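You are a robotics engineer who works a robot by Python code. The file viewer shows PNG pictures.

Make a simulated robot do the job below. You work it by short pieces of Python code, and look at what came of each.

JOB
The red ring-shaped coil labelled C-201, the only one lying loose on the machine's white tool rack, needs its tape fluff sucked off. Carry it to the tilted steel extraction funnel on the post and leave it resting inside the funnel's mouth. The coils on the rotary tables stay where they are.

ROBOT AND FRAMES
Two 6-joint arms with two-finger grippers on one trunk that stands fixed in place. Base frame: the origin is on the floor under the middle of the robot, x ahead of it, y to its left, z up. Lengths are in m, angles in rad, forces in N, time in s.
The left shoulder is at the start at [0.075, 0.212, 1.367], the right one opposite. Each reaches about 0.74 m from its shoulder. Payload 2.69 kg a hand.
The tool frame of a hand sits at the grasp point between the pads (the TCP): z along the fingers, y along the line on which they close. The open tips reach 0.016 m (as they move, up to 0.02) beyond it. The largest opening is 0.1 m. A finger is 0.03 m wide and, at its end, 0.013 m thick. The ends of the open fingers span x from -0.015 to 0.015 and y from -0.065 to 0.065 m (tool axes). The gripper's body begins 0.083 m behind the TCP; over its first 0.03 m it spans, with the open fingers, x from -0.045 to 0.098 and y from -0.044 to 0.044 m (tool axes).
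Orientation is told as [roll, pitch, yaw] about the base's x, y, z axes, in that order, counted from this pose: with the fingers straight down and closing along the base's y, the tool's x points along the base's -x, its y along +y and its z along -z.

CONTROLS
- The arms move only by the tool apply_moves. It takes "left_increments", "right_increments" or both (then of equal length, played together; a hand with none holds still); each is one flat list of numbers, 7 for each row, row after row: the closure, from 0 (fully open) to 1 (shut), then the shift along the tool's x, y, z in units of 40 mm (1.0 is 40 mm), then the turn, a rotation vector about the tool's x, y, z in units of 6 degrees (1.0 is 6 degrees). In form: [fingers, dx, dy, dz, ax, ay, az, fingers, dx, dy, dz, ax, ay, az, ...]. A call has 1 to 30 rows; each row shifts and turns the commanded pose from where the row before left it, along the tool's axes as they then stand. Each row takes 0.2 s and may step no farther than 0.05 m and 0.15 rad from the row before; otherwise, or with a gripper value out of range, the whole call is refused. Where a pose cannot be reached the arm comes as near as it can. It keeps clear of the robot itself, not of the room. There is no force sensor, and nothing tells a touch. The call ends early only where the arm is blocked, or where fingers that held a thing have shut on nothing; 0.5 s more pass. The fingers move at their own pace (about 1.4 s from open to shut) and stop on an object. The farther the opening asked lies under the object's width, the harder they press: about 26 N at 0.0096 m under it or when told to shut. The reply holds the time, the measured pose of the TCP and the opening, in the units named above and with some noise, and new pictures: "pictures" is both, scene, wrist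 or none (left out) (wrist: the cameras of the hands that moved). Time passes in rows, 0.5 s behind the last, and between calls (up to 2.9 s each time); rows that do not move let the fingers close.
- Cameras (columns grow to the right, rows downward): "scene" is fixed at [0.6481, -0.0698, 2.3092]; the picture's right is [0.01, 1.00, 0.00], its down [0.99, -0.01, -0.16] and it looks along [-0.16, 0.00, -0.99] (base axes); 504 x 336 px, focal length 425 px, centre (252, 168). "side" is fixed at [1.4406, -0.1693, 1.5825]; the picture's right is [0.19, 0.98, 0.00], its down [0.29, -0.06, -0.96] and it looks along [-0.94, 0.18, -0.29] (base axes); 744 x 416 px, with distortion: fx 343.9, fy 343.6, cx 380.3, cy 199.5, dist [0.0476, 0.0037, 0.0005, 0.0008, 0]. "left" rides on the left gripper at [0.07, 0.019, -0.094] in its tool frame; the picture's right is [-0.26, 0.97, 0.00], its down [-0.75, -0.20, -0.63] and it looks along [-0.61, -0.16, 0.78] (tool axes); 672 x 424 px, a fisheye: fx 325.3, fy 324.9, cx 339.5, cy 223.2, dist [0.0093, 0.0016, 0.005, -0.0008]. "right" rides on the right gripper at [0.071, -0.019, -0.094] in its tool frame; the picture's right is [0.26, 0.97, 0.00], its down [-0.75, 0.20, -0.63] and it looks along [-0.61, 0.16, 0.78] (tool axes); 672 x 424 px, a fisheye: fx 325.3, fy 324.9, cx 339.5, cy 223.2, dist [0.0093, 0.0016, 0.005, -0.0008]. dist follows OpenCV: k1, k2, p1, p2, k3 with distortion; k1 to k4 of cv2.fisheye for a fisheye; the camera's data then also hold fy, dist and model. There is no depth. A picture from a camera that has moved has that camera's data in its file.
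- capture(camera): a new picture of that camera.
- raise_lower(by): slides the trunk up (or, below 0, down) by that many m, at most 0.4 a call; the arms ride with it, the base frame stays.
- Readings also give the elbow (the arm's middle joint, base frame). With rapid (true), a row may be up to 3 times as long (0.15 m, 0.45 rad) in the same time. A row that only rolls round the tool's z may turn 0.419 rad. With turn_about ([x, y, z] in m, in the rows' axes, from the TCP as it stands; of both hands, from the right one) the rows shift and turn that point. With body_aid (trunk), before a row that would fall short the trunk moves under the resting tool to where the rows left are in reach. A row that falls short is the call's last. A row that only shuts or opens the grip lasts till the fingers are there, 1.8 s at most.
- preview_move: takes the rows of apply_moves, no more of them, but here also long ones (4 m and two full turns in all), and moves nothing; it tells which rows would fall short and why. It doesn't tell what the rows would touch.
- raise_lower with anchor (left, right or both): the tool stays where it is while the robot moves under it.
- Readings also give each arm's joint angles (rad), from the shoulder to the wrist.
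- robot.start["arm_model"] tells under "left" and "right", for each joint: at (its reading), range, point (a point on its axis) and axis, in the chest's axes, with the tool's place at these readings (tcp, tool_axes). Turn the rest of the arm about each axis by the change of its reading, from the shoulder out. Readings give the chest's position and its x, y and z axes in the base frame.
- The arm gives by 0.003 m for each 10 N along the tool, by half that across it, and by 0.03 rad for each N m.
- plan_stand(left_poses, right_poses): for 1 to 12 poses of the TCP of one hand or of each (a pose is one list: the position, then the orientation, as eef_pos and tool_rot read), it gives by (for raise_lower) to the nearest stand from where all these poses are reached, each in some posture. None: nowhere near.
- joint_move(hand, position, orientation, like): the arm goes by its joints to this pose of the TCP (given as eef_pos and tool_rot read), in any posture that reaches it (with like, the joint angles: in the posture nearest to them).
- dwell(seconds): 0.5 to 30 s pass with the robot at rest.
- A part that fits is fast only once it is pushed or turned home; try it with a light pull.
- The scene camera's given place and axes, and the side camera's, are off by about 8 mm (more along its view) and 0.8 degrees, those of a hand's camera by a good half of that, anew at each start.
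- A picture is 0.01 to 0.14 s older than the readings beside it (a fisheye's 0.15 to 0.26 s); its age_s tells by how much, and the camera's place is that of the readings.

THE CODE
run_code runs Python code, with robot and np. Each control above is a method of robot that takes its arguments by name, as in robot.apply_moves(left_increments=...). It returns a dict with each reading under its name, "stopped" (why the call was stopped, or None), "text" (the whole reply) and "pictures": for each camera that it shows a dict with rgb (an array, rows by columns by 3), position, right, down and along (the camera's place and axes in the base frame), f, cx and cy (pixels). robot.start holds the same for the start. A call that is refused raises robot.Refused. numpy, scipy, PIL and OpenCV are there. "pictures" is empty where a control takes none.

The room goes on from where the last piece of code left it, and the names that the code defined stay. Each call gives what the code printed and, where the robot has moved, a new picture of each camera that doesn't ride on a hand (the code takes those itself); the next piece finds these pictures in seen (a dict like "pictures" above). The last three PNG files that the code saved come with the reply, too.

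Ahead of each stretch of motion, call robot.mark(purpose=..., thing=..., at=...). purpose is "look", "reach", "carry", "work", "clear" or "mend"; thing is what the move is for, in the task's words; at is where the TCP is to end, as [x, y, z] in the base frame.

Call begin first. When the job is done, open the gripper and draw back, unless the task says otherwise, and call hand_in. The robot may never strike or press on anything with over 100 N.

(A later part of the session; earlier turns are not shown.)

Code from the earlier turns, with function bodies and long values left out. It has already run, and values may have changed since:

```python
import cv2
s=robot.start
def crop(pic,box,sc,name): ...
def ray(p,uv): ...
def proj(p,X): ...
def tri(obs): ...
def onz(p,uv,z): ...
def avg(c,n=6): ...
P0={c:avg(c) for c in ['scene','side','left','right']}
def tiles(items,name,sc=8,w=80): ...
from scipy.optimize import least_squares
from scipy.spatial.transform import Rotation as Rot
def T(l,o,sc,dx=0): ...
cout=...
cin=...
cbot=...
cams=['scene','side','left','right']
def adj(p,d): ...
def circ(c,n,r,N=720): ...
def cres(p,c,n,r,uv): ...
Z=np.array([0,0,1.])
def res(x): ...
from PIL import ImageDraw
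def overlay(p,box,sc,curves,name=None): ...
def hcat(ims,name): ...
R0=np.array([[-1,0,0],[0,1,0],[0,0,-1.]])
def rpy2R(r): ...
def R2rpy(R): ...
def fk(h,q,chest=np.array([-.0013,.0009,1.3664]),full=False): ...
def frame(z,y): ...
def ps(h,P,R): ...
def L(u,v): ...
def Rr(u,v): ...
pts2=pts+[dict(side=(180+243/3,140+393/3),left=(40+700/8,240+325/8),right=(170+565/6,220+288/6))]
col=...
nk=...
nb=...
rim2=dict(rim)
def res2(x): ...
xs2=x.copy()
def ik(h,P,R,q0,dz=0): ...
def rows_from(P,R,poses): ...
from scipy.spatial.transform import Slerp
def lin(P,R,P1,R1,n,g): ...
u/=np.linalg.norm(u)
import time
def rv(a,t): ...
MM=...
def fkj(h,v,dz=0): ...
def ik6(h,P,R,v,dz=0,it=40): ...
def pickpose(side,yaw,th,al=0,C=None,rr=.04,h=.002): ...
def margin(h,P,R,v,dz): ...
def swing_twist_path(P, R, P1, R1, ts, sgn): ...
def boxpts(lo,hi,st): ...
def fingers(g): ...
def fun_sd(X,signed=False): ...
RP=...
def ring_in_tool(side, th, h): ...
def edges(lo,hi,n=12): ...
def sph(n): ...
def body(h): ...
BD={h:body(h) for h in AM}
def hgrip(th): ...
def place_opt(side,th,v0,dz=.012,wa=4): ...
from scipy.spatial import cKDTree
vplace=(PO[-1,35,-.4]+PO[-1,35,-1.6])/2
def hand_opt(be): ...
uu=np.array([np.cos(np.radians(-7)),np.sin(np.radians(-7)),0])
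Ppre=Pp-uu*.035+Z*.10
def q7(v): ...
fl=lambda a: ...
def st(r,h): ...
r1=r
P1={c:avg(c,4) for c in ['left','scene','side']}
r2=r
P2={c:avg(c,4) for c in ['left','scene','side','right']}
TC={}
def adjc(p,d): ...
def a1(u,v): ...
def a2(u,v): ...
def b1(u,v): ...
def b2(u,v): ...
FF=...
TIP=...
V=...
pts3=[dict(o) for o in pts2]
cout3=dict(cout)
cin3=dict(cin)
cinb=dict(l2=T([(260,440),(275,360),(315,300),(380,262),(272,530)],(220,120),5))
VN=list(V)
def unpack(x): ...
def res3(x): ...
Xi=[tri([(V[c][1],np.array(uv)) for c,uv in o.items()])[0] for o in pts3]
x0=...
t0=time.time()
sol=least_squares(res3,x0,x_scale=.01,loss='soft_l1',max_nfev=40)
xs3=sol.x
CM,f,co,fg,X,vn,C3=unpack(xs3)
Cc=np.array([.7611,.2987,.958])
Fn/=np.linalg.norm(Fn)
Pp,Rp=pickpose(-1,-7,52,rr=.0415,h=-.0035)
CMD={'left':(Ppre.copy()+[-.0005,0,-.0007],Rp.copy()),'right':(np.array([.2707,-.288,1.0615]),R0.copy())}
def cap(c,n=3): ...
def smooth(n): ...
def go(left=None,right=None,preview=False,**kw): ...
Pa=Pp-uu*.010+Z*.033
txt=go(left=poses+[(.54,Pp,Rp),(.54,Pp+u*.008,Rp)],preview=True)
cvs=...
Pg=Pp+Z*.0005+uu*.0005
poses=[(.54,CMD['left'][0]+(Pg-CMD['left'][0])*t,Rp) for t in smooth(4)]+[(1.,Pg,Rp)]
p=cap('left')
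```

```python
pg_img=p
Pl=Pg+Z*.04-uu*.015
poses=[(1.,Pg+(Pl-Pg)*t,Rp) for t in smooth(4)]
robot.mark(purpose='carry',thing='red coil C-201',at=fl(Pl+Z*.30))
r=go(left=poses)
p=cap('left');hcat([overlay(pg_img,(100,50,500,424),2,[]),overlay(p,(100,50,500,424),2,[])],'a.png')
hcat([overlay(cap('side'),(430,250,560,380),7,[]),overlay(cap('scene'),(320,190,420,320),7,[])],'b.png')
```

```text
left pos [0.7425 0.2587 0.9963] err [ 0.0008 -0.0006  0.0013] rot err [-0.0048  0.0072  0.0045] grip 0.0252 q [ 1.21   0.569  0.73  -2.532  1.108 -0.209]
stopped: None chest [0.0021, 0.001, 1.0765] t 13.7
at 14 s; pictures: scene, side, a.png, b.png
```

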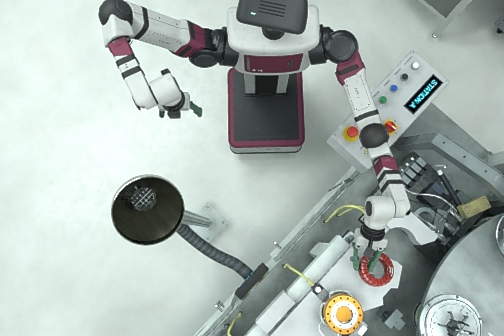

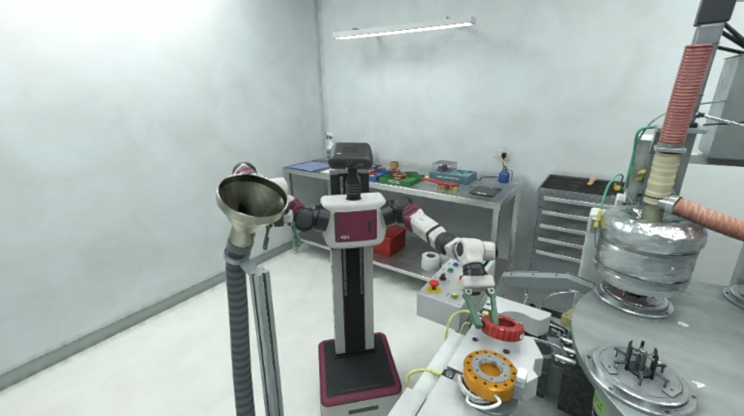

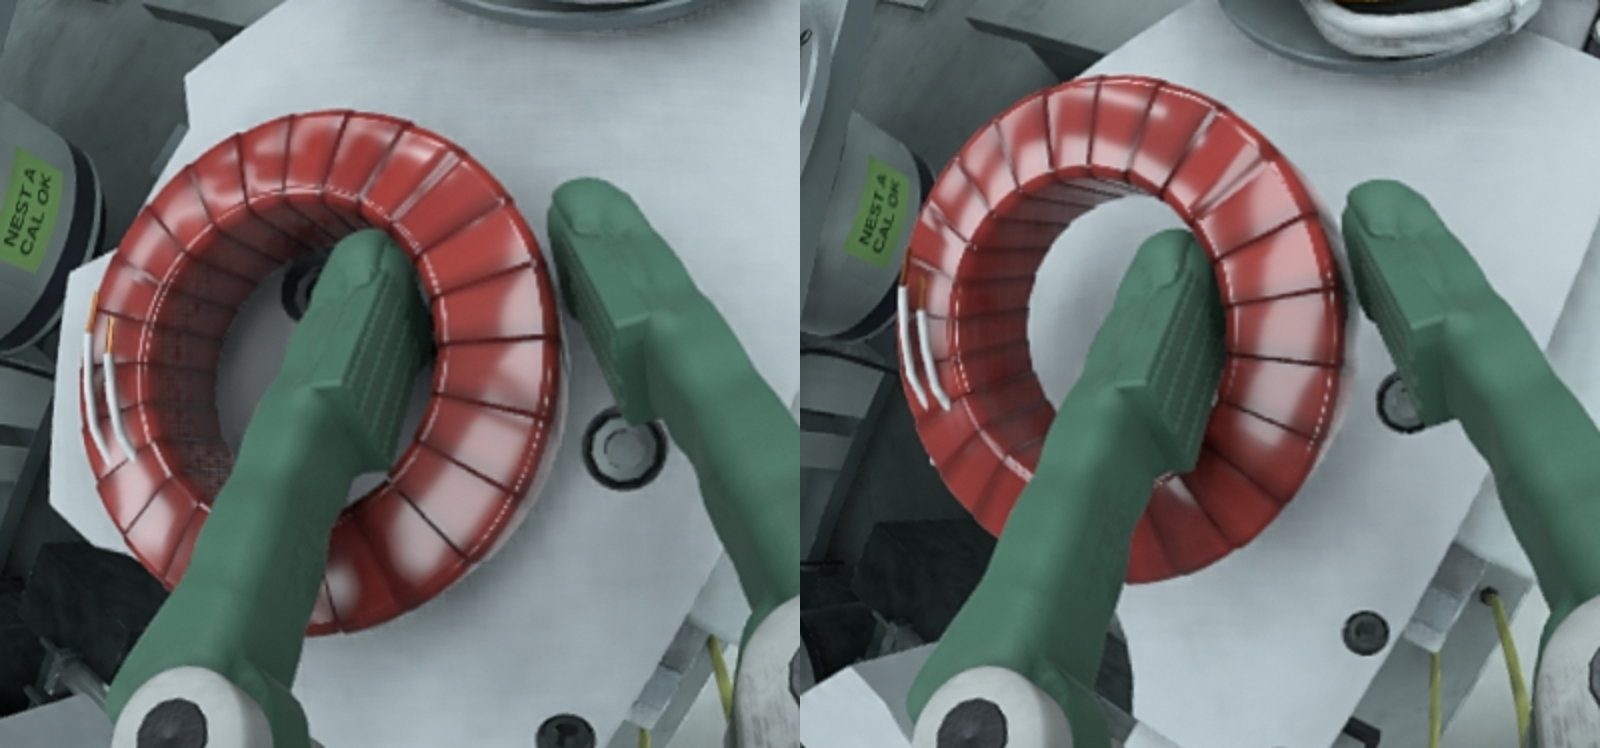

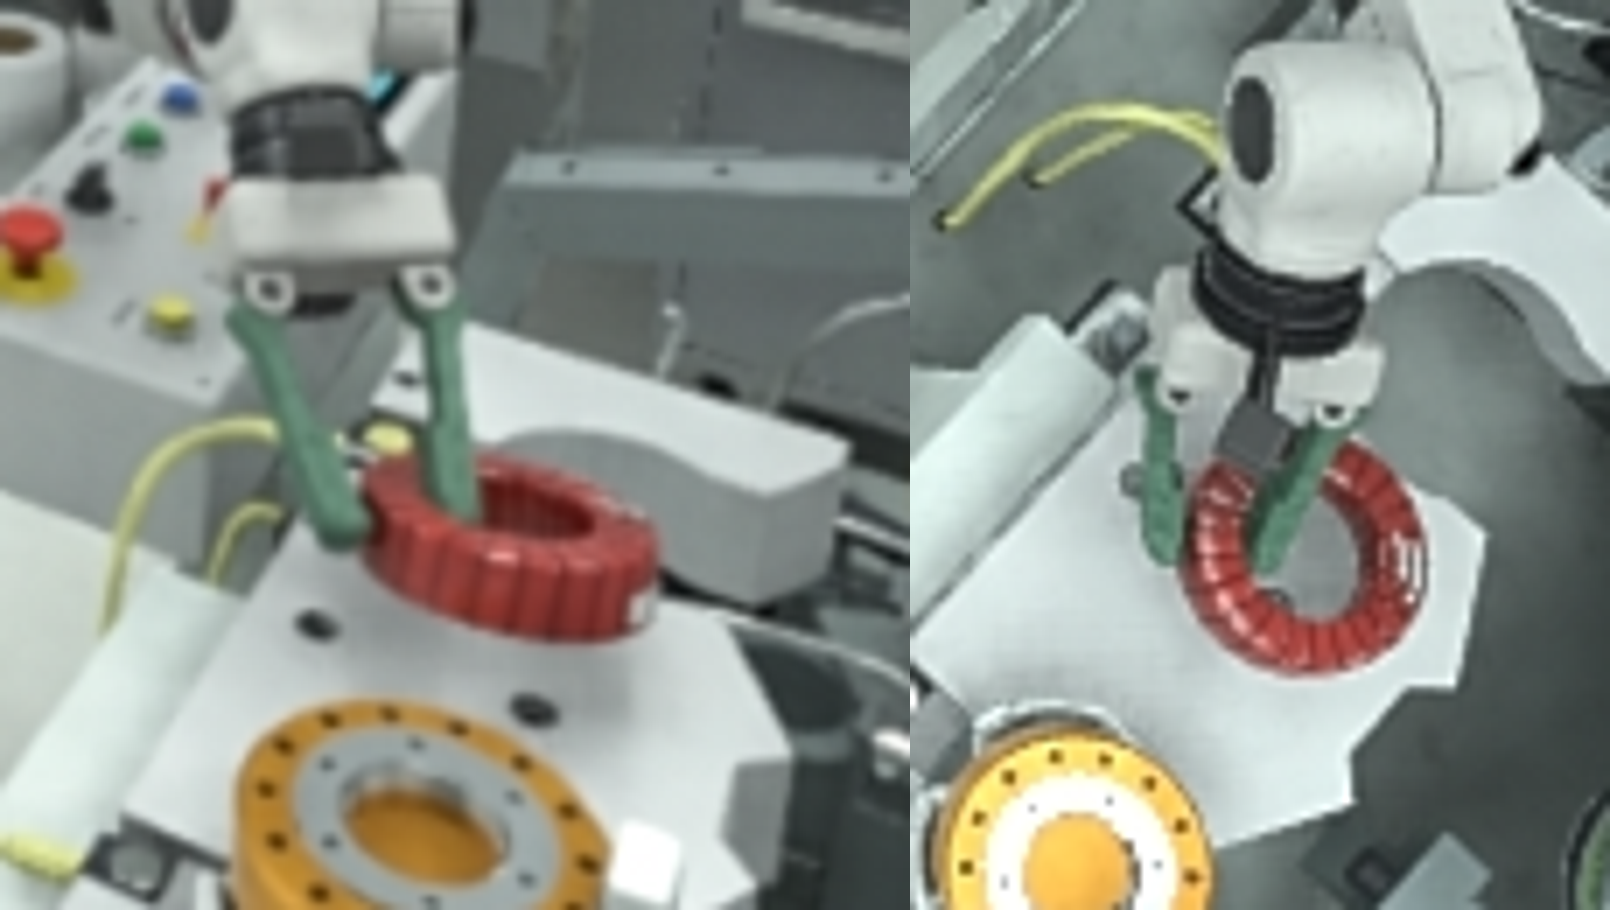

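```python
RO,RI,RH,RC=.0530,.0316,.0140,.003
def ring_sd(X,c,n,RO_=None):
    D=X-c;z=D@n;rr=np.sqrt(np.maximum((D*D).sum(-1)-z*z,0))
    a=np.abs(rr-(RO+RI)/2)-((RO-RI)/2-RC);b=np.abs(z)-(RH-RC)
    return np.hypot(np.maximum(a,0),np.maximum(b,0))+np.minimum(np.maximum(a,b),0)-RC
def red_edges(p,c,n,thr=22,step=3,mg=5):
    I=cv2.GaussianBlur(p['rgb'].astype(np.float32),(0,0),.7);R_,G_,B_=I[...,0],I[...,1],I[...,2]
    red=((R_-G_)>thr)|((R_>1.25*G_)&(R_-G_>8));grn=((G_>1.22*R_)&(G_>1.06*B_))|((I.max(-1)<70)&~red)
    roi=np.zeros(red.shape,np.uint8);U=proj(p,c+sph(200)*.07);cv2.fillConvexPoly(roi,cv2.convexHull(np.clip(U,-2000,2000).astype(np.int32)),1)
    red=cv2.morphologyEx((red&(roi>0)).astype(np.uint8),cv2.MORPH_CLOSE,np.ones((3,3)))
    cs,_=cv2.findContours(red,cv2.RETR_LIST,cv2.CHAIN_APPROX_NONE);E=np.vstack([k[:,0] for k in cs if len(k)>25])
    g=cv2.dilate(grn.astype(np.uint8),np.ones((2*mg+1,2*mg+1)));E=E[(g[E[:,1],E[:,0]]==0)&(E[:,0]>1)&(E[:,1]>1)&(E[:,0]<red.shape[1]-2)&(E[:,1]<red.shape[0]-2)]
    return E[::step].astype(float)
def fit_ring(views,c,n,Es=None,w=None):
    Es=Es or [red_edges(p,c,n) for p in views];Ds=[ray(p,E) for p,E in zip(views,Es)];w=w or [1]*len(views)
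    a=np.cross(n,[0.3,1,0.2]);a/=np.linalg.norm(a);b=np.cross(n,a)
    def un(x): m=n+a*x[3]+b*x[4];return c+x[:3],m/np.linalg.norm(m)
    def f(x):
        cc,nn=un(x);o=[]
        for p,D,k in zip(views,Ds,w):
            t=np.linalg.norm(c-p['position'])+np.linspace(-.07,.07,200);o.append(k*ring_sd(p['position']+D[:,None]*t[None,:,None],cc,nn).min(1)/.0005)
        return np.concatenate(o)
    x=np.zeros(5)
    for ls,fs in (('soft_l1',3),('cauchy',1)): so=least_squares(f,x,loss=ls,f_scale=fs,x_scale=[.001]*3+[.02]*2);x=so.x
    return (*un(x),np.median(np.abs(so.fun))*.5,Es)
def ringcv(c,n): return [circ(c+n*z,n,r_,70) for z in (RH-.001,-RH+.001) for r_ in (RO-.001,RI+.001)]
def toolcam(h,p): q=adjc(TC[h],CM[h]);q['rgb']=p['rgb'];return q
c0=Rp.T@(Cc-Z*.014-Pg);n0=Rp.T@Z
ca,na,e,_=fit_ring([toolcam('left',pg_img)],c0,n0);print('gripped',ca,na,e,Pg+Rp@ca,Rp@na)
cb,nb_,e,_=fit_ring([toolcam('left',p)],ca,na);print('lifted',cb,nb_,e,Pl+Rp@cb,Rp@nb_)
r=robot.dwell(seconds=1.0);p2=cap('left');print(r['left_grip_width'],r['time_s'])
cL,nL,e,_=fit_ring([toolcam('left',p2)],cb,nb_);print('later',cL,nL,e,Pl+Rp@cL,Rp@nL)
hcat([overlay(toolcam('left',p2),(100,50,500,424),2,ringcv(cL,nL)),overlay(cap('side'),(450,280,550,370),8,ringcv(Pl+Rp@cL,Rp@nL))],'a.png')
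```

```text
gripped [-0.0098 -0.0412  0.0138] [ 0.742   0.081  -0.6655] 2.563168350617002 [0.7664 0.2977 0.9388] [-0.077  -0.0722  0.9944]
lifted [-0.0022 -0.0435  0.0159] [ 0.5021 -0.3554 -0.7884] 1.0868723737351387 [0.7581 0.3011 0.9835] [-0.2665  0.3908  0.881 ]
0.0252 14.7
later [-0.0023 -0.0435  0.0161] [ 0.495  -0.3649 -0.7886] 1.2975051621840437 [0.7582 0.3011 0.9833] [-0.2698  0.4008  0.8755]
at 15 s; pictures: scene, side, a.png
```

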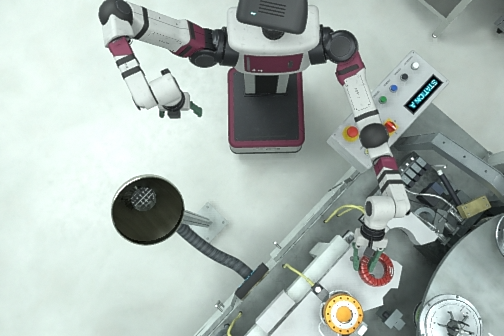

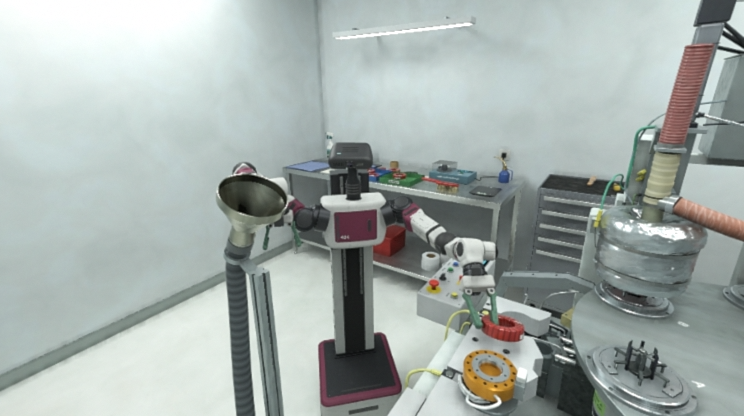

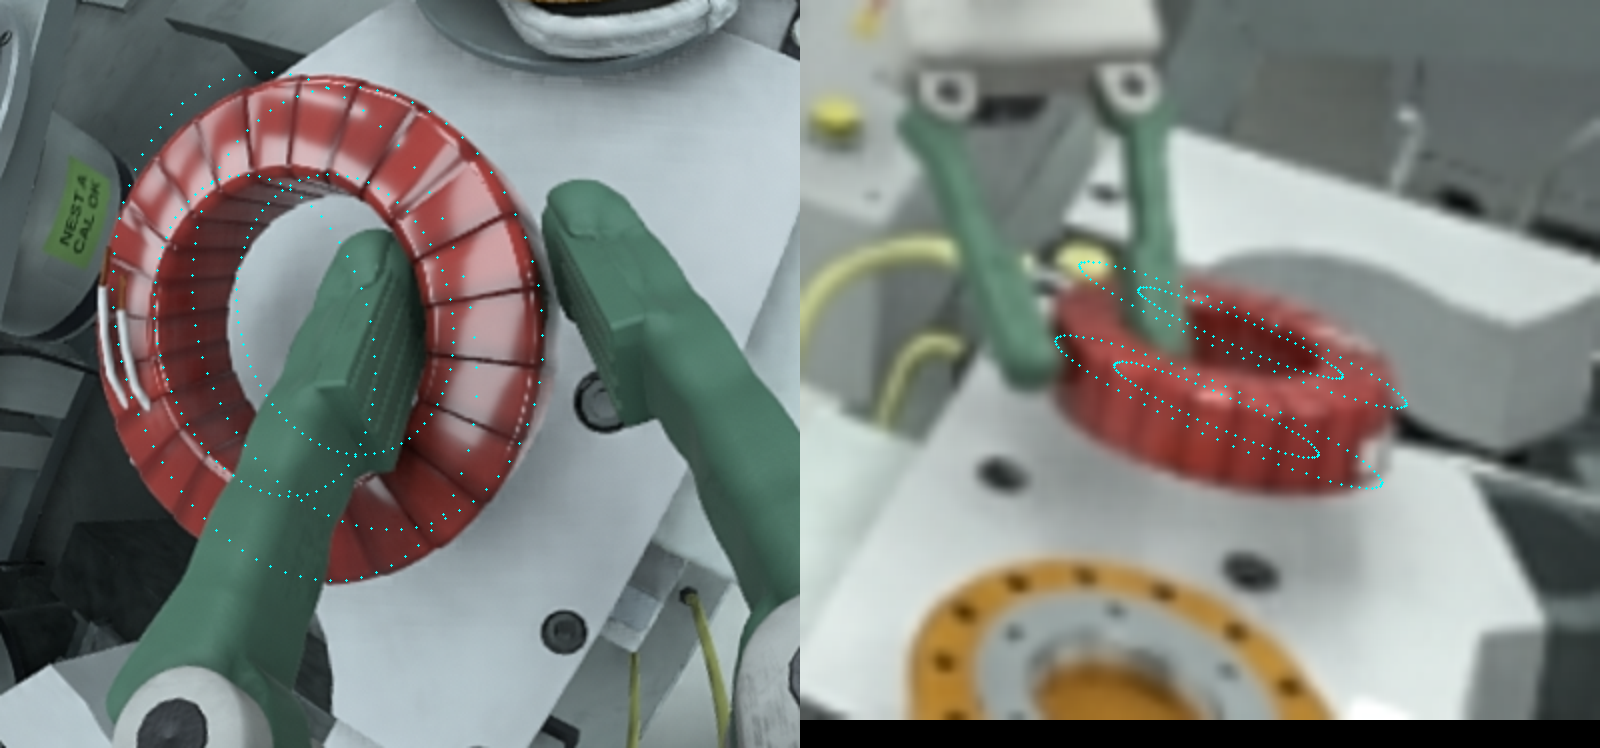

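```python
def flow(pa,pb):
    A=cv2.cvtColor(pa['rgb'],cv2.COLOR_RGB2GRAY);B=cv2.cvtColor(pb['rgb'],cv2.COLOR_RGB2GRAY);I=pa['rgb'].astype(int)
    m=cv2.erode(((I[...,0]-I[...,1])>20).astype(np.uint8),np.ones((9,9)))
    k=cv2.goodFeaturesToTrack(A,60,.03,8,mask=m);k2,st_,_=cv2.calcOpticalFlowPyrLK(A,B,k,None,winSize=(13,13),maxLevel=2);d=(k2-k)[st_[:,0]>0,0]
    return np.median(d,0),np.percentile(np.linalg.norm(d,axis=1),[50,90])
print('flow',flow(p,p2))
def red_edges(p,c,n,thr=-3,step=3,mg=4,name=None):
    I=cv2.GaussianBlur(p['rgb'].astype(np.float32),(0,0),.7);R_,G_,B_=I[...,0],I[...,1],I[...,2]
    red=((R_-G_)>thr)&((R_>100)|(R_-G_>max(8,thr)));grn=((G_>1.22*R_)&(G_>1.06*B_))|((I.max(-1)<70)&~red)
    roi=np.zeros(red.shape,np.uint8);U=proj(p,np.vstack([circ(c+n*z,n,.062,40) for z in (-.025,.025)]));cv2.fillConvexPoly(roi,cv2.convexHull(np.clip(U,-2000,2000).astype(np.int32)),1)
    red=cv2.morphologyEx((red&(roi>0)).astype(np.uint8),cv2.MORPH_CLOSE,np.ones((3,3)))
    cs,_=cv2.findContours(red,cv2.RETR_LIST,cv2.CHAIN_APPROX_NONE);E=np.vstack([k[:,0] for k in cs if len(k)>25])
    g=cv2.dilate(grn.astype(np.uint8),np.ones((2*mg+1,2*mg+1)));E=E[(g[E[:,1],E[:,0]]==0)&(E[:,0]>1)&(E[:,1]>1)&(E[:,0]<red.shape[1]-2)&(E[:,1]<red.shape[0]-2)]
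    return E[::step].astype(float)
def worldcam(h,p,P,R):
    q=toolcam(h,p);q['position']=P+R@q['position']
    for k in ['right','down','along']: q[k]=R@q[k]
    return q
def show(p,box,sc,c,n,E=None,extra=[]):
    im=overlay(p,box,sc,ringcv(c,n)+extra);d=ImageDraw.Draw(im)
    if E is not None:
        for u_ in (E+.5-np.array(box[:2]))*sc: d.ellipse([u_[0]-1.5,u_[1]-1.5,u_[0]+1.5,u_[1]+1.5],fill=(255,255,0))
    return im
Pm,Rm,_=st(r,'left');print(Pm,Rot.from_matrix(Rm@Rp.T).as_rotvec())
vs=[worldcam('left',p2,Pm,Rm),cap('side'),cap('scene')]
c=np.array([.757,.301,.98]);n=np.array([-.25,.2,.95]);n/=np.linalg.norm(n)
Es=[red_edges(vs[0],c,n),red_edges(vs[1],c,n,25,2,2),red_edges(vs[2],c,n,25,2,2)]
c,n,e,_=fit_ring(vs,c,n,Es,[1,.4,.3]);print(c,n,e)
cL,nL=Rm.T@(c-Pm),Rm.T@n;print('in tool',cL,nL)
for sg in (-1,1):
    for x_ in (-.01,.01):
        X=np.array([x_,sg*.0165,.013]);print(sg,x_,'h',(X-cL)@nL,'r',np.linalg.norm(np.cross(X-cL,nL)))
hcat([show(vs[0],(100,50,500,424),2,c,n,Es[0]),show(vs[1],(470,295,540,360),8,c,n,Es[1]),show(vs[2],(345,235,410,300),8,c,n,Es[2])],'a.png')
```

```text
flow (array([-0.0114, -0.0048], dtype=float32), array([0.035 , 0.1278]))
[0.7426 0.2587 0.9962] [-0.005   0.0052  0.0045]
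[0.7584 0.2983 0.9811] [-0.2112  0.1805  0.9606] 0.45654919175482694
in tool [-0.0048 -0.0413  0.0178] [ 0.6119 -0.1491 -0.7767]
-1 -0.01 h -0.003114668260028307 r 0.025588851392026244
-1 0.01 h 0.009123819734637738 r 0.027819614680958556
1 -0.01 h -0.008034332956383802 r 0.057660653445499435
1 0.01 h 0.004204155038282243 r 0.059701851862769266
at 15 s; pictures: a.png
```

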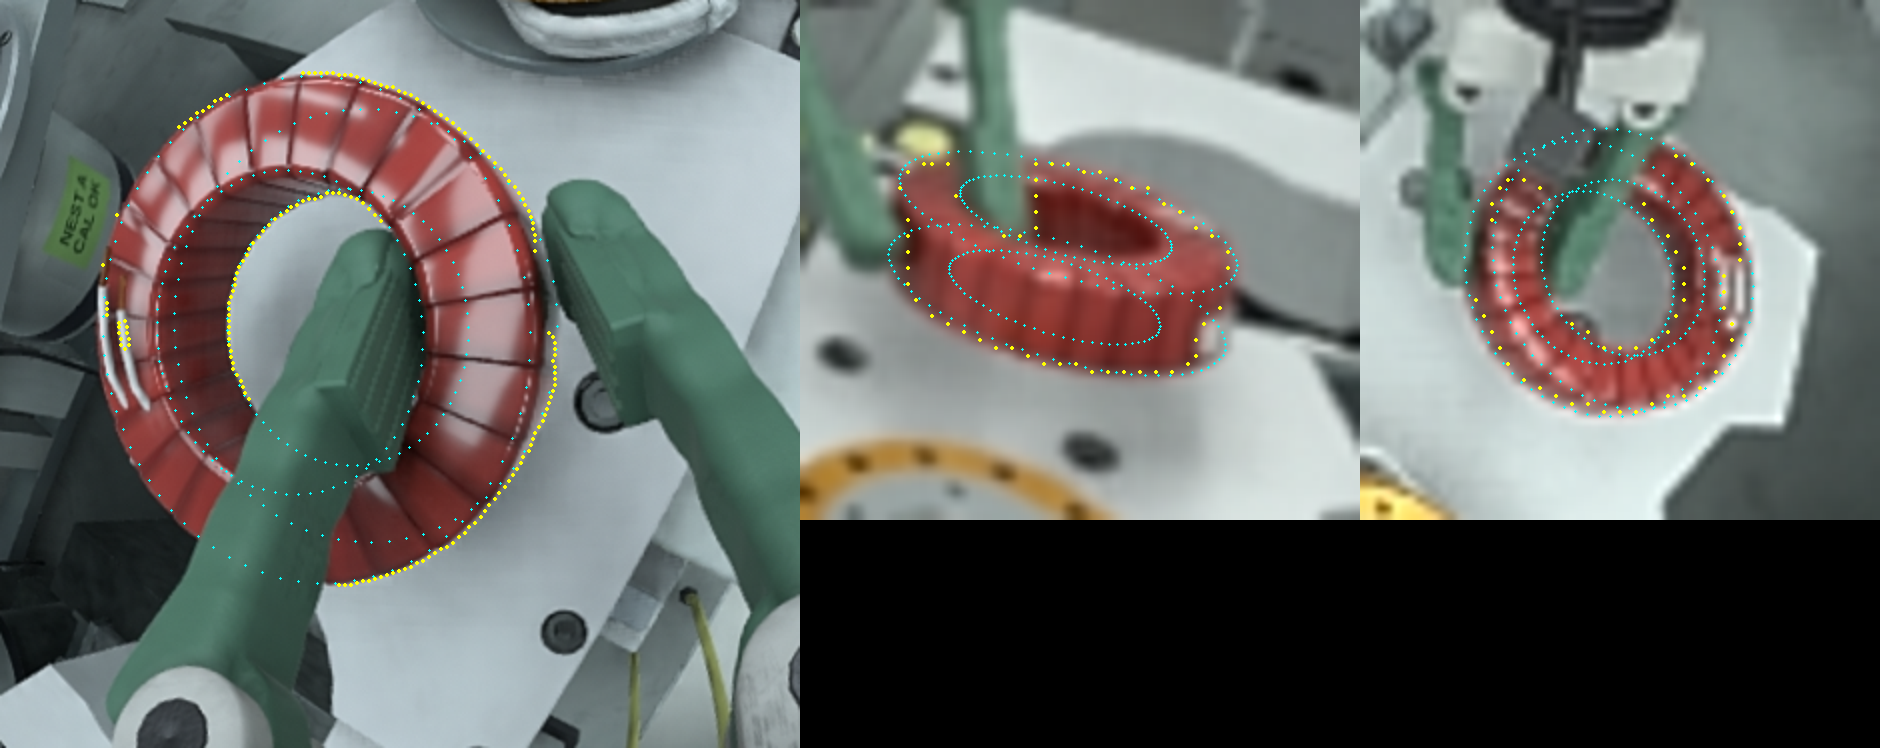

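```python
robot.mark(purpose='carry',thing='red coil C-201',at=fl(Pl+Z*.302))
r=robot.raise_lower(by=.302);print(r['text']);DZ=.012
for h in CMD: CMD[h]=(CMD[h][0]+Z*.302,CMD[h][1])
p3=cap('left');print('flow',flow(p2,p3))
_,_,vLn=st(r,'left');_,_,vRn=st(r,'right')
def ringframe(c,n):
    rh=np.array([0,0,.013])-c;rh-=n*(rh@n);rh/=np.linalg.norm(rh);return frame(n,-rh)
def rgrasp(be,th):
    Pr,Rr2=pickpose(-1,be,th,C=np.zeros(3),rr=.0418,h=-.002);hd=np.array([np.cos(np.radians(be)),np.sin(np.radians(be)),0])
    return Pr+hd*.003-Rr2[:,2]*.013,Rr2
FL=ringframe(cL,nL);GLt=np.vstack([fingers(.025),BD['left']]);tr=cKDTree(GLt)
for be in [140,160,180,200]:
    Pr,Rr2=rgrasp(be,30);dP=cL+FL@Pr;dR=FL@Rr2
    print(be,'fingers',[round(tr.query(fingers(g)@dR.T+dP)[0].min(),4) for g in (.024,.044)],'body',tr.query(BD['right']@dR.T+dP)[0].min().round(4))
def hand_opt(be,th=30,tgt=np.array([.5,.0,1.32]),wt=12,wg=2.):
    Pr,Rr2=rgrasp(be,th);dP=cL+FL@Pr;dR=FL@Rr2
    W=np.array([2,2,1.2,.7,.8,.4])*.7
    def f(x):
        a,b=x[:6],x[6:];P1,R1,_,J1=fkj('left',a,DZ);P2,R2,_,J2=fkj('right',b,DZ)
        return np.r_[300*(P1+R1@dP-P2),60*cv2.Rodrigues(R1@dR@R2.T)[0].ravel(),W*(a-vLn),W*(b-vplace)*.8,W*(b-vRn)*.3,wt*(P1+R1@cL-tgt),wg*(R1.T@Z-Rp.T@Z)]
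    lo=np.r_[MM['left']['rg'][:,0],MM['right']['rg'][:,0]]+.3;hi=np.r_[MM['left']['rg'][:,1],MM['right']['rg'][:,1]]-.3
    so=least_squares(f,np.clip(np.r_[1,.5,1.2,-2.2,1,-1.5,1,.5,1.2,-2.3,1.4,-1.1],lo,hi),bounds=(lo,hi));return so.x,so.cost
def armpts(h,v,g=.1):
    P,R,_,J=fkj(h,v,DZ);t=np.linspace(0,1,8)[:,None]
    return np.vstack([fingers(g)[::4],BD[h]])@R.T+P,np.vstack([J[1]+(J[2]-J[1])*t,J[2]+(J[4]-J[2])*t])
for be,tz in [(150,1.32),(165,1.32),(165,1.25),(180,1.32)]:
    x_,c_=hand_opt(be,tgt=np.array([.5,0,tz]));P1,R1,Ja,J1=fkj('left',x_[:6],DZ);P2,R2,Jb,J2=fkj('right',x_[6:],DZ)
    print(be,round(c_,2),np.round(x_,2));print('  L',P1,R1[:,2],np.linalg.svd(Ja)[1][-1],'\n  R',P2,R2[:,2],np.linalg.svd(Jb)[1][-1],'\n  ring',P1+R1@cL,R1@nL,'grav change',np.degrees(np.arccos((R1.T@Z)@(Rp.T@Z))),'wrists',J1[4],J2[4])
    vp,e=ik6('right',P2-R2[:,2]*.09,R2,x_[6:],DZ);print('  pre',vp,e)
    print('  clear',[(round(fun_sd(armpts('right',vRn+(vp-vRn)*t)[0]).min(),3)) for t in np.linspace(0,1,11)])
```

```text
time_s: 18.9
left_eef_pos: [0.7418, 0.2592, 1.2983]
left_tool_rot: [0.011, 0.901, 3.031]
left_grip_width: 0.0252
left_joint angles: [1.206, 0.569, 0.0, 0.735, -2.531, 1.11, -0.208]
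left_elbow: [0.3568, 0.3032, 1.3422]
right_eef_pos: [0.2731, -0.2864, 1.3618]
right_tool_rot: [-0.001, 0.001, -0.001]
right_grip_width: 0.1
right_joint angles: [0.232, 2.334, 0.0, 2.075, -0.784, 1.435, -2.714]
right_elbow: [0.0709, -0.4211, 1.5791]
trunk travel left (down, up): [-0.936, 0.004]
chest position: [0.0024, 0.0004, 1.3778]
chest axes: [[1.0, 0.0, -0.0018], [0.0, 1.0, -0.0005], [0.0018, 0.0005, 1.0]]
flow (array([-0.3888, -0.0226], dtype=float32), array([ 1.5451, 56.0413]))
140 fingers [np.float64(0.0217), np.float64(0.0157)] body 0.0264
160 fingers [np.float64(0.0277), np.float64(0.021)] body 0.0333
180 fingers [np.float64(0.0284), np.float64(0.0224)] body 0.0243
200 fingers [np.float64(0.0275), np.float64(0.0206)] body 0.0213
150 1.89 [ 1.06  0.25  1.34 -2.06  1.71 -0.79  1.62  0.22  0.38 -2.56  1.71 -0.97]
  L [ 0.5348 -0.0017  1.3136] [ 0.2191 -0.7345 -0.6422] 0.0923003296925851 
  R [ 0.6169 -0.0195  1.3165] [ 0.1795  0.2903 -0.9399] 0.023658078783623453 
  ring [ 0.5789 -0.0042  1.3036] [-0.0097  0.1975  0.9803] grav change 7.561019526144893 wrists [0.49   0.1488 1.4453] [ 0.5801 -0.079   1.5092]
  pre [ 1.8095  0.3171  0.2682 -2.5323  1.8198 -0.9982] 8.528230619081637e-06
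  clear [np.float64(0.213), np.float64(0.166), np.float64(0.122), np.float64(0.113), np.float64(0.11), np.float64(0.063), np.float64(0.016), np.float64(0.055), np.float64(0.075), np.float64(0.132), np.float64(0.189)]
165 1.9 [ 1.04  0.27  1.3  -1.98  1.71 -0.97  1.64  0.21  0.33 -2.56  1.71 -1.08]
  L [0.5289 0.0049 1.3076] [ 0.1509 -0.7718 -0.6177] 0.09016266038382939 
  R [ 0.6121 -0.0146  1.3139] [ 0.1531  0.2865 -0.9457] 0.020130525254636357 
  ring [ 0.5727 -0.004   1.3005] [-0.0403  0.2181  0.9751] grav change 10.60246683280176 wrists [0.498  0.163  1.4343] [ 0.5807 -0.0733  1.5078]
  pre [ 1.8958  0.3063  0.0699 -2.5455  1.7467 -1.1679] 0.0006153522620480015
  clear [np.float64(0.213), np.float64(0.163), np.float64(0.125), np.float64(0.126), np.float64(0.116), np.float64(0.07), np.float64(0.027), np.float64(0.065), np.float64(0.083), np.float64(0.134), np.float64(0.192)]
165 1.73 [ 0.94  0.21  1.22 -2.02  1.71 -1.1   1.45  0.19  0.47 -2.56  1.71 -1.03]
  L [ 0.5251 -0.0007  1.2445] [ 0.0642 -0.764  -0.642 ] 0.08609045703827795 
  R [ 0.6074 -0.0243  1.2441] [ 0.0954  0.3001 -0.9491] 0.030748877156265498 
  ring [ 0.5677 -0.0115  1.2338] [0.0448 0.1975 0.9793] grav change 6.598755790484309 wrists [0.512  0.1559 1.3762] [ 0.5879 -0.0859  1.4386]
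  pre [ 1.5912  0.2894  0.4654 -2.5079  1.8673 -1.0216] 7.351959119614636e-06
  clear [np.float64(0.213), np.float64(0.169), np.float64(0.118), np.float64(0.088), np.float64(0.072), np.float64(0.054), np.float64(-0.001), np.float64(0.015), np.float64(0.014), np.float64(0.082), np.float64(0.138)]
180 1.99 [ 1.02  0.28  1.28 -1.95  1.71 -1.14  1.64  0.2   0.33 -2.55  1.71 -1.23]
  L [0.5267 0.0081 1.2995] [ 0.122  -0.7838 -0.6089] 0.08922300980123588 
  R [ 0.6098 -0.0101  1.3112] [ 0.1429  0.2945 -0.9449] 0.02024185072916767 
  ring [ 0.5697 -0.0055  1.2963] [-0.1053  0.2215  0.9695] grav change 15.84419671598949 wrists [0.5017 0.1687 1.4244] [ 0.5805 -0.0705  1.5049]
  pre [ 1.8916  0.3001  0.0679 -2.5355  1.7464 -1.314 ] 0.0006304157936221838
  clear [np.float64(0.213), np.float64(0.164), np.float64(0.125), np.float64(0.125), np.float64(0.116), np.float64(0.07), np.float64(0.025), np.float64(0.062), np.float64(0.079), np.float64(0.127), np.float64(0.19)]
at 19 s; pictures: scene, side
```

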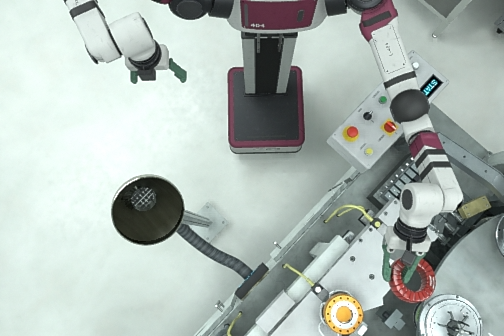

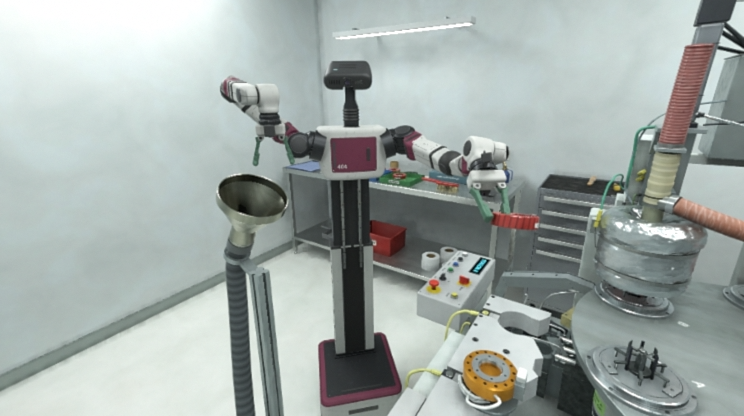

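```python
hcat([overlay(toolcam('left',p2),(100,50,500,424),2,ringcv(cL,nL)),overlay(toolcam('left',p3),(100,50,500,424),2,ringcv(cL,nL))],'a.png')
def hand_opt(be,th=30,tgt=np.array([.5,.0,1.32]),wt=12,wg=1.):
    Pr,Rr2=rgrasp(be,th);dP=cL+FL@Pr;dR=FL@Rr2
    W=np.array([2,2,1.2,.7,.8,.4])*.7
    def f(x):
        a,b=x[:6],x[6:];P1,R1,_,J1=fkj('left',a,DZ);P2,R2,_,J2=fkj('right',b,DZ)
        return np.r_[300*(P1+R1@dP-P2),60*cv2.Rodrigues(R1@dR@R2.T)[0].ravel(),W*(a-vLn),W*(b-vplace)*.8,W*(b-vRn)*.3,wt*(P1+R1@cL-tgt),wg*(R1.T@Z-Rp.T@Z)]
    lo=np.r_[MM['left']['rg'][:,0],MM['right']['rg'][:,0]]+.35;hi=np.r_[MM['left']['rg'][:,1],MM['right']['rg'][:,1]]-.4;lo[8]=.8
    so=least_squares(f,np.clip(np.r_[1,.5,1.2,-2.2,1,-1.5,1,.5,1.2,-2.3,1.4,-1.1],lo,hi),bounds=(lo,hi));return so.x,so.cost
for be,th,tz in [(150,30,1.32),(160,30,1.32),(160,35,1.32),(160,35,1.36),(145,35,1.34)]:
    x_,c_=hand_opt(be,th,tgt=np.array([.52,0,tz]));P1,R1,Ja,J1=fkj('left',x_[:6],DZ);P2,R2,Jb,J2=fkj('right',x_[6:],DZ)
    print(be,th,round(c_,2),np.round(x_,2));print('  L',P1,R1[:,2],np.linalg.svd(Ja)[1][-1],'\n  R',P2,R2[:,2],np.linalg.svd(Jb)[1][-1],'\n  ring',P1+R1@cL,R1@nL,'grav change',np.degrees(np.arccos((R1.T@Z)@(Rp.T@Z))),'wrists',J1[4],J2[4])
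    vp,e=ik6('right',P2-R2[:,2]*.07,R2,x_[6:],DZ);print('  pre',vp,e,'left retreat',ik6('left',P1-R1[:,2]*.07,R1,x_[:6],DZ))
    print('  gap',cKDTree(armpts('left',x_[:6],.045)[0]).query(armpts('right',x_[6:],.025)[0])[0].min())
```

```text
150 30 1.89 [ 1.03  0.21  1.42 -2.28  1.61 -1.05  1.36  0.26  0.93 -2.51  1.61 -0.89]
  L [ 0.5664 -0.0043  1.3062] [ 0.4207 -0.6533 -0.6295] 0.09323133734123736 
  R [ 0.643  -0.0257  1.3332] [ 0.4768  0.4023 -0.7816] 0.06759844783572583 
  ring [ 0.6113 -0.0072  1.3109] [-0.3316  0.0688  0.9409] grav change 28.19292110778365 wrists [0.4802 0.1296 1.4353] [ 0.5453 -0.1081  1.4935]
  pre [ 1.3919  0.3542  1.0959 -2.4172  1.7968 -0.8001] 5.1830121832658544e-08 left retreat (array([ 1.0627,  0.3825,  1.5523, -2.1008,  1.7142, -0.9245]), np.float64(1.3989749384058315e-07))
  gap 0.020311677515385627
160 30 1.88 [ 1.03  0.24  1.38 -2.22  1.61 -1.17  1.37  0.25  0.91 -2.51  1.61 -0.97]
  L [0.565  0.0028 1.3035] [ 0.3816 -0.676  -0.6305] 0.09211552786960109 
  R [ 0.6418 -0.0196  1.3332] [ 0.464   0.4064 -0.7871] 0.06574377696347845 
  ring [ 0.6093 -0.0043  1.3096] [-0.3567  0.0796  0.9308] grav change 30.458898578015166 wrists [0.4868 0.1413 1.4328] [ 0.5467 -0.1029  1.4946]
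  pre [ 1.4063  0.3428  1.0707 -2.4193  1.7969 -0.8851] 4.7710358320755856e-08 left retreat (array([ 1.0575,  0.4106,  1.5016, -2.0368,  1.7041, -1.0573]), np.float64(1.2801555225253413e-07))
  gap 0.02136372118728008
160 35 1.76 [ 1.02  0.25  1.4  -2.18  1.61 -1.18  1.31  0.26  1.03 -2.46  1.61 -0.93]
  L [0.5585 0.0024 1.306 ] [ 0.363  -0.6995 -0.6156] 0.092492065338181 
  R [ 0.6343 -0.0227  1.336 ] [ 0.487   0.4509 -0.7481] 0.07466355228710826 
  ring [ 0.6025 -0.006   1.3125] [-0.3572  0.1086  0.9277] grav change 30.3300355286704 wrists [0.4841 0.1457 1.4323] [ 0.5345 -0.1151  1.4893]
  pre [ 1.3402  0.3725  1.1868 -2.3518  1.7849 -0.837 ] 6.986402898807533e-08 left retreat (array([ 1.0457,  0.4226,  1.5072, -1.9924,  1.6937, -1.0726]), np.float64(1.3065177710312503e-07))
  gap 0.021619827472536574
160 35 1.79 [ 1.07  0.27  1.47 -2.2   1.61 -1.18  1.33  0.29  1.15 -2.45  1.61 -0.9 ]
  L [0.5577 0.0023 1.344 ] [ 0.4416 -0.6864 -0.5778] 0.09485981437431965 
  R [ 0.6291 -0.0234  1.383 ] [ 0.5793  0.4664 -0.6685] 0.08298619621818762 
  ring [ 0.6005 -0.0062  1.3559] [-0.4752  0.0891  0.8754] grav change 37.879087438147344 wrists [0.4672 0.1429 1.4625] [ 0.5103 -0.1191  1.52  ]
  pre [ 1.3593  0.412   1.3152 -2.3236  1.7779 -0.7937] 8.336390763471616e-08 left retreat (array([ 1.0974,  0.4521,  1.5894, -2.0059,  1.6884, -1.059 ]), np.float64(1.45443074664846e-07))
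  gap 0.02161632230813105
145 35 1.79 [ 1.05  0.24  1.46 -2.25  1.61 -1.02  1.3   0.28  1.12 -2.49  1.61 -0.77]
  L [ 0.5612 -0.0028  1.3286] [ 0.4438 -0.6688 -0.5965] 0.09456009815409742 
  R [ 0.6346 -0.0278  1.3582] [ 0.5615  0.4343 -0.7043] 0.08122193739231817 
  ring [ 0.6058 -0.0057  1.3352] [-0.3693  0.0916  0.9248] grav change 29.87259335933243 wrists [0.4702 0.1343 1.4509] [ 0.5195 -0.1168  1.5026]
  pre [ 1.3348  0.3899  1.2939 -2.3699  1.7875 -0.664 ] 8.064665797835664e-08 left retreat (array([ 1.0805,  0.4146,  1.5931, -2.0614,  1.7011, -0.8921]), np.float64(1.4851789531643668e-07))
  gap 0.01803022044858951
at 19 s; pictures: a.png
```

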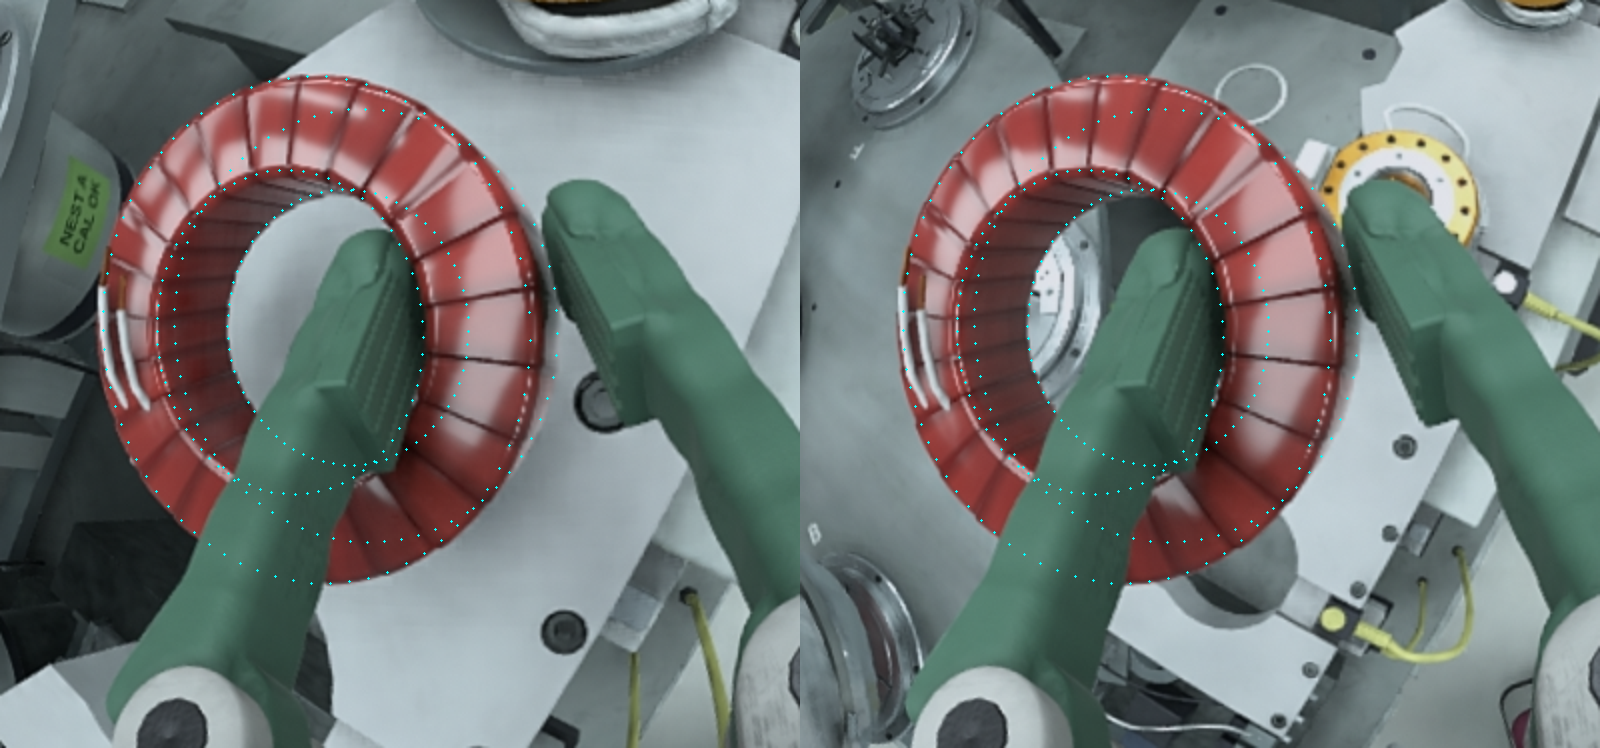

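```python
BE,TH=162,35
xh,_=hand_opt(BE,TH,tgt=np.array([.52,0,1.33]));vLh,vRh=xh[:6],xh[6:]
PLh,RLh,_,_=fkj('left',vLh,DZ);PRh,RRh,_,_=fkj('right',vRh,DZ)
nw=RLh@nL;ad=-RRh[:,2]+.6*nw;ad/=np.linalg.norm(ad)
PRpre=PRh+ad*.065;vRpre,e=ik6('right',PRpre,RRh,vRh,DZ);print(vLh,vRh,vRpre,e)
def bez(a,b,c,d,t): t=np.asarray(t)[:,None];return a*(1-t)**3+3*b*t*(1-t)**2+3*c*t*t*(1-t)+d*t**3
vR0,e=ik6('right',*CMD['right'],vRn,DZ);vL0,e2=ik6('left',*CMD['left'],vLn,DZ);print(vR0-vRn,vL0-vLn)
Gs=np.vstack([fingers(.1)[::12],BD['right'][::6]])
def pathcost(x):
    Vv=bez(vR0,x[:6],x[6:],vRpre,np.linspace(0,1,21));F=[fkj('right',v,DZ) for v in Vv];P=np.array([k[0] for k in F])
    dr=np.array([cv2.Rodrigues(F[i+1][1]@F[i][1].T)[0].ravel() for i in range(20)])
    cl=np.array([fun_sd(Gs@k[1].T+k[0]).min() for k in F]);rg=MM['right']['rg']
    return np.r_[np.diff(P,axis=0).ravel()*10,dr.ravel()*1.5,(np.diff(Vv,axis=0)*[1,1,1,.6,.6,.4]).ravel()*1.2,30*np.maximum(.085-cl,0),10*np.maximum(Vv-(rg[:,1]-.15),0).ravel(),10*np.maximum(rg[:,0]+.15-Vv,0).ravel()]
so=least_squares(pathcost,np.r_[vR0+(vRpre-vR0)/3+[.2,0,.2,0,0,0],vR0+2*(vRpre-vR0)/3+[.2,0,.2,0,0,0]],max_nfev=60)
N=26;ts=smooth(N)*.6+.4*np.linspace(0,1,N+1)[1:]
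VR=bez(vR0,so.x[:6],so.x[6:],vRpre,ts);pathR=[(.56,)+fkj('right',v,DZ)[:2] for v in VR]
NL=22;tl=np.r_[smooth(NL),np.ones(N-NL)];sl=Slerp([0,1],Rot.from_matrix([CMD['left'][1],RLh]))
pathL=[(1.,CMD['left'][0]+(PLh-CMD['left'][0])*t,sl(min(t,1)).as_matrix()) for t in tl]
v=vL0
for i in range(N):
    v,e=ik6('left',*pathL[i][1:],v,DZ);J=fkj('right',VR[i],DZ)[2];a,b=armpts('right',VR[i]);l=np.vstack([armpts('left',v,.025)[0],(RP@FL.T+cL)@pathL[i][2].T+pathL[i][1]])
    print(i,np.round(VR[i],2),np.round(pathR[i][1],3),np.round(pathR[i][2][:,2],2),'det %.5f'%np.linalg.det(J),'fun %.3f %.3f'%(fun_sd(a).min(),fun_sd(b).min()),'gap %.3f'%cKDTree(l).query(a)[0].min(),'| L',np.round(v,2),round(e,4))
rw=np.array(rows_from(*CMD['right'],pathR)).reshape(-1,7);print(np.linalg.norm(rw[:,1:4],axis=1).max()*.04,np.linalg.norm(rw[:,4:],axis=1).max()*np.radians(6))
print(go(left=pathL+[pathL[-1]]*3,right=pathR+lin(PRpre,RRh,PRh,RRh,3,.56),preview=True))
```

```text
[ 1.0293  0.2549  1.4138 -2.1759  1.6071 -1.2038] [ 1.3111  0.2699  1.0575 -2.4547  1.6071 -0.9429] [ 1.3754  0.3466  1.1769 -2.3744  1.7672 -0.8458] 5.435326014527641e-08
[-0.0034 -0.0009 -0.0089 -0.0016  0.003  -0.0073] [ 0.0064 -0.0046 -0.0305 -0.0004 -0.0248 -0.0179]
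0 [ 0.27  2.25  2.06 -0.81  1.45 -2.64] [ 0.276 -0.286  1.364] [ 0.04  0.06 -1.  ] det -0.00005 fun 0.211 0.316 gap 0.531 | L [ 1.19  0.56  0.75 -2.52  1.1  -0.24] 0.0
1 [ 0.31  2.16  2.05 -0.83  1.45 -2.56] [ 0.282 -0.283  1.364] [ 0.07  0.12 -0.99] det -0.00004 fun 0.209 0.316 gap 0.521 | L [ 1.17  0.56  0.81 -2.5   1.12 -0.26] 0.0
2 [ 0.36  2.07  2.05 -0.86  1.47 -2.47] [ 0.289 -0.279  1.364] [ 0.11  0.18 -0.98] det -0.00003 fun 0.205 0.315 gap 0.510 | L [ 1.14  0.56  0.87 -2.48  1.14 -0.28] 0.0
3 [ 0.41  1.97  2.03 -0.9   1.48 -2.38] [ 0.297 -0.275  1.364] [ 0.15  0.24 -0.96] det -0.00002 fun 0.200 0.312 gap 0.499 | L [ 1.11  0.56  0.94 -2.46  1.17 -0.31] 0.0
4 [ 0.46  1.86  2.02 -0.94  1.5  -2.28] [ 0.307 -0.271  1.365] [ 0.18  0.3  -0.94] det -0.00001 fun 0.191 0.307 gap 0.487 | L [ 1.08  0.55  1.   -2.44  1.19 -0.35] 0.0
5 [ 0.51  1.76  2.01 -0.98  1.53 -2.18] [ 0.317 -0.266  1.365] [ 0.21  0.36 -0.91] det 0.00000 fun 0.181 0.301 gap 0.470 | L [ 1.06  0.55  1.06 -2.41  1.21 -0.4 ] 0.0
6 [ 0.57  1.65  1.99 -1.03  1.55 -2.08] [ 0.329 -0.259  1.365] [ 0.23  0.41 -0.88] det 0.00001 fun 0.170 0.293 gap 0.444 | L [ 1.04  0.54  1.12 -2.38  1.23 -0.45] 0.0
7 [ 0.62  1.55  1.97 -1.09  1.58 -1.98] [ 0.343 -0.252  1.365] [ 0.26  0.45 -0.86] det 0.00003 fun 0.158 0.283 gap 0.412 | L [ 1.02  0.53  1.17 -2.35  1.25 -0.51] 0.0
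8 [ 0.67  1.44  1.94 -1.15  1.61 -1.88] [ 0.357 -0.244  1.366] [ 0.28  0.49 -0.83] det 0.00004 fun 0.147 0.272 gap 0.379 | L [ 1.    0.51  1.22 -2.32  1.28 -0.56] 0.0
9 [ 0.73  1.34  1.91 -1.22  1.65 -1.79] [ 0.373 -0.235  1.367] [ 0.3   0.52 -0.8 ] det 0.00006 fun 0.135 0.260 gap 0.344 | L [ 0.99  0.5   1.26 -2.29  1.3  -0.63] 0.0
10 [ 0.78  1.24  1.88 -1.29  1.68 -1.7 ] [ 0.389 -0.225  1.369] [ 0.32  0.54 -0.78] det 0.00007 fun 0.126 0.247 gap 0.306 | L [ 0.98  0.48  1.29 -2.27  1.33 -0.69] 0.0
11 [ 0.83  1.15  1.85 -1.36  1.71 -1.61] [ 0.406 -0.213  1.371] [ 0.33  0.56 -0.76] det 0.00009 fun 0.117 0.231 gap 0.268 | L [ 0.97  0.46  1.32 -2.24  1.35 -0.75] 0.0
12 [ 0.88  1.06  1.81 -1.44  1.74 -1.53] [ 0.424 -0.201  1.373] [ 0.35  0.57 -0.74] det 0.00010 fun 0.107 0.215 gap 0.233 | L [ 0.97  0.44  1.35 -2.23  1.38 -0.81] 0.0
13 [ 0.93  0.97  1.77 -1.52  1.77 -1.45] [ 0.441 -0.188  1.376] [ 0.36  0.58 -0.73] det 0.00012 fun 0.098 0.200 gap 0.202 | L [ 0.97  0.42  1.37 -2.21  1.41 -0.88] 0.0
14 [ 0.98  0.89  1.72 -1.6   1.79 -1.37] [ 0.459 -0.174  1.379] [ 0.38  0.59 -0.72] det 0.00013 fun 0.092 0.184 gap 0.175 | L [ 0.98  0.4   1.38 -2.2   1.44 -0.93] 0.0
15 [ 1.02  0.82  1.68 -1.68  1.82 -1.3 ] [ 0.475 -0.16   1.382] [ 0.39  0.59 -0.71] det 0.00015 fun 0.089 0.170 gap 0.154 | L [ 0.98  0.37  1.4  -2.19  1.48 -0.99] 0.0
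16 [ 1.07  0.75  1.63 -1.77  1.83 -1.24] [ 0.492 -0.146  1.386] [ 0.4   0.58 -0.71] det 0.00016 fun 0.090 0.158 gap 0.142 | L [ 0.99  0.35  1.4  -2.18  1.5  -1.04] 0.0
17 [ 1.11  0.68  1.58 -1.85  1.84 -1.18] [ 0.507 -0.132  1.389] [ 0.41  0.58 -0.71] det 0.00017 fun 0.094 0.147 gap 0.130 | L [ 1.    0.32  1.41 -2.18  1.53 -1.08] 0.0
18 [ 1.15  0.62  1.52 -1.93  1.85 -1.12] [ 0.522 -0.118  1.391] [ 0.42  0.57 -0.71] det 0.00018 fun 0.100 0.140 gap 0.109 | L [ 1.01  0.3   1.41 -2.18  1.56 -1.12] 0.0
19 [ 1.19  0.57  1.47 -2.    1.85 -1.07] [ 0.536 -0.104  1.394] [ 0.43  0.56 -0.71] det 0.00019 fun 0.109 0.136 gap 0.091 | L [ 1.02  0.28  1.41 -2.17  1.58 -1.16] 0.0
20 [ 1.23  0.52  1.42 -2.08  1.85 -1.02] [ 0.549 -0.091  1.396] [ 0.44  0.54 -0.71] det 0.00020 fun 0.118 0.133 gap 0.079 | L [ 1.02  0.27  1.41 -2.18  1.59 -1.18] 0.0
21 [ 1.26  0.48  1.36 -2.15  1.84 -0.98] [ 0.562 -0.078  1.398] [ 0.46  0.53 -0.72] det 0.00020 fun 0.129 0.132 gap 0.060 | L [ 1.03  0.25  1.41 -2.18  1.61 -1.2 ] 0.0
22 [ 1.29  0.44  1.31 -2.21  1.82 -0.94] [ 0.573 -0.067  1.399] [ 0.47  0.51 -0.72] det 0.00021 fun 0.139 0.134 gap 0.050 | L [ 1.03  0.25  1.41 -2.18  1.61 -1.2 ] 0.0
23 [ 1.32  0.4   1.26 -2.27  1.81 -0.9 ] [ 0.584 -0.056  1.401] [ 0.48  0.49 -0.72] det 0.00021 fun 0.148 0.137 gap 0.041 | L [ 1.03  0.25  1.41 -2.18  1.61 -1.2 ] 0.0
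24 [ 1.35  0.37  1.22 -2.33  1.79 -0.87] [ 0.593 -0.047  1.401] [ 0.5   0.48 -0.73] det 0.00021 fun 0.158 0.140 gap 0.037 | L [ 1.03  0.25  1.41 -2.18  1.61 -1.2 ] 0.0
25 [ 1.38  0.35  1.18 -2.37  1.77 -0.85] [ 0.601 -0.039  1.402] [ 0.51  0.46 -0.73] det 0.00021 fun 0.166 0.144 gap 0.030 | L [ 1.03  0.25  1.41 -2.18  1.61 -1.2 ] 0.0
0.02220954616145853 0.09133865704150729
every row is in reach
at 19 s; pictures: scene, side
```

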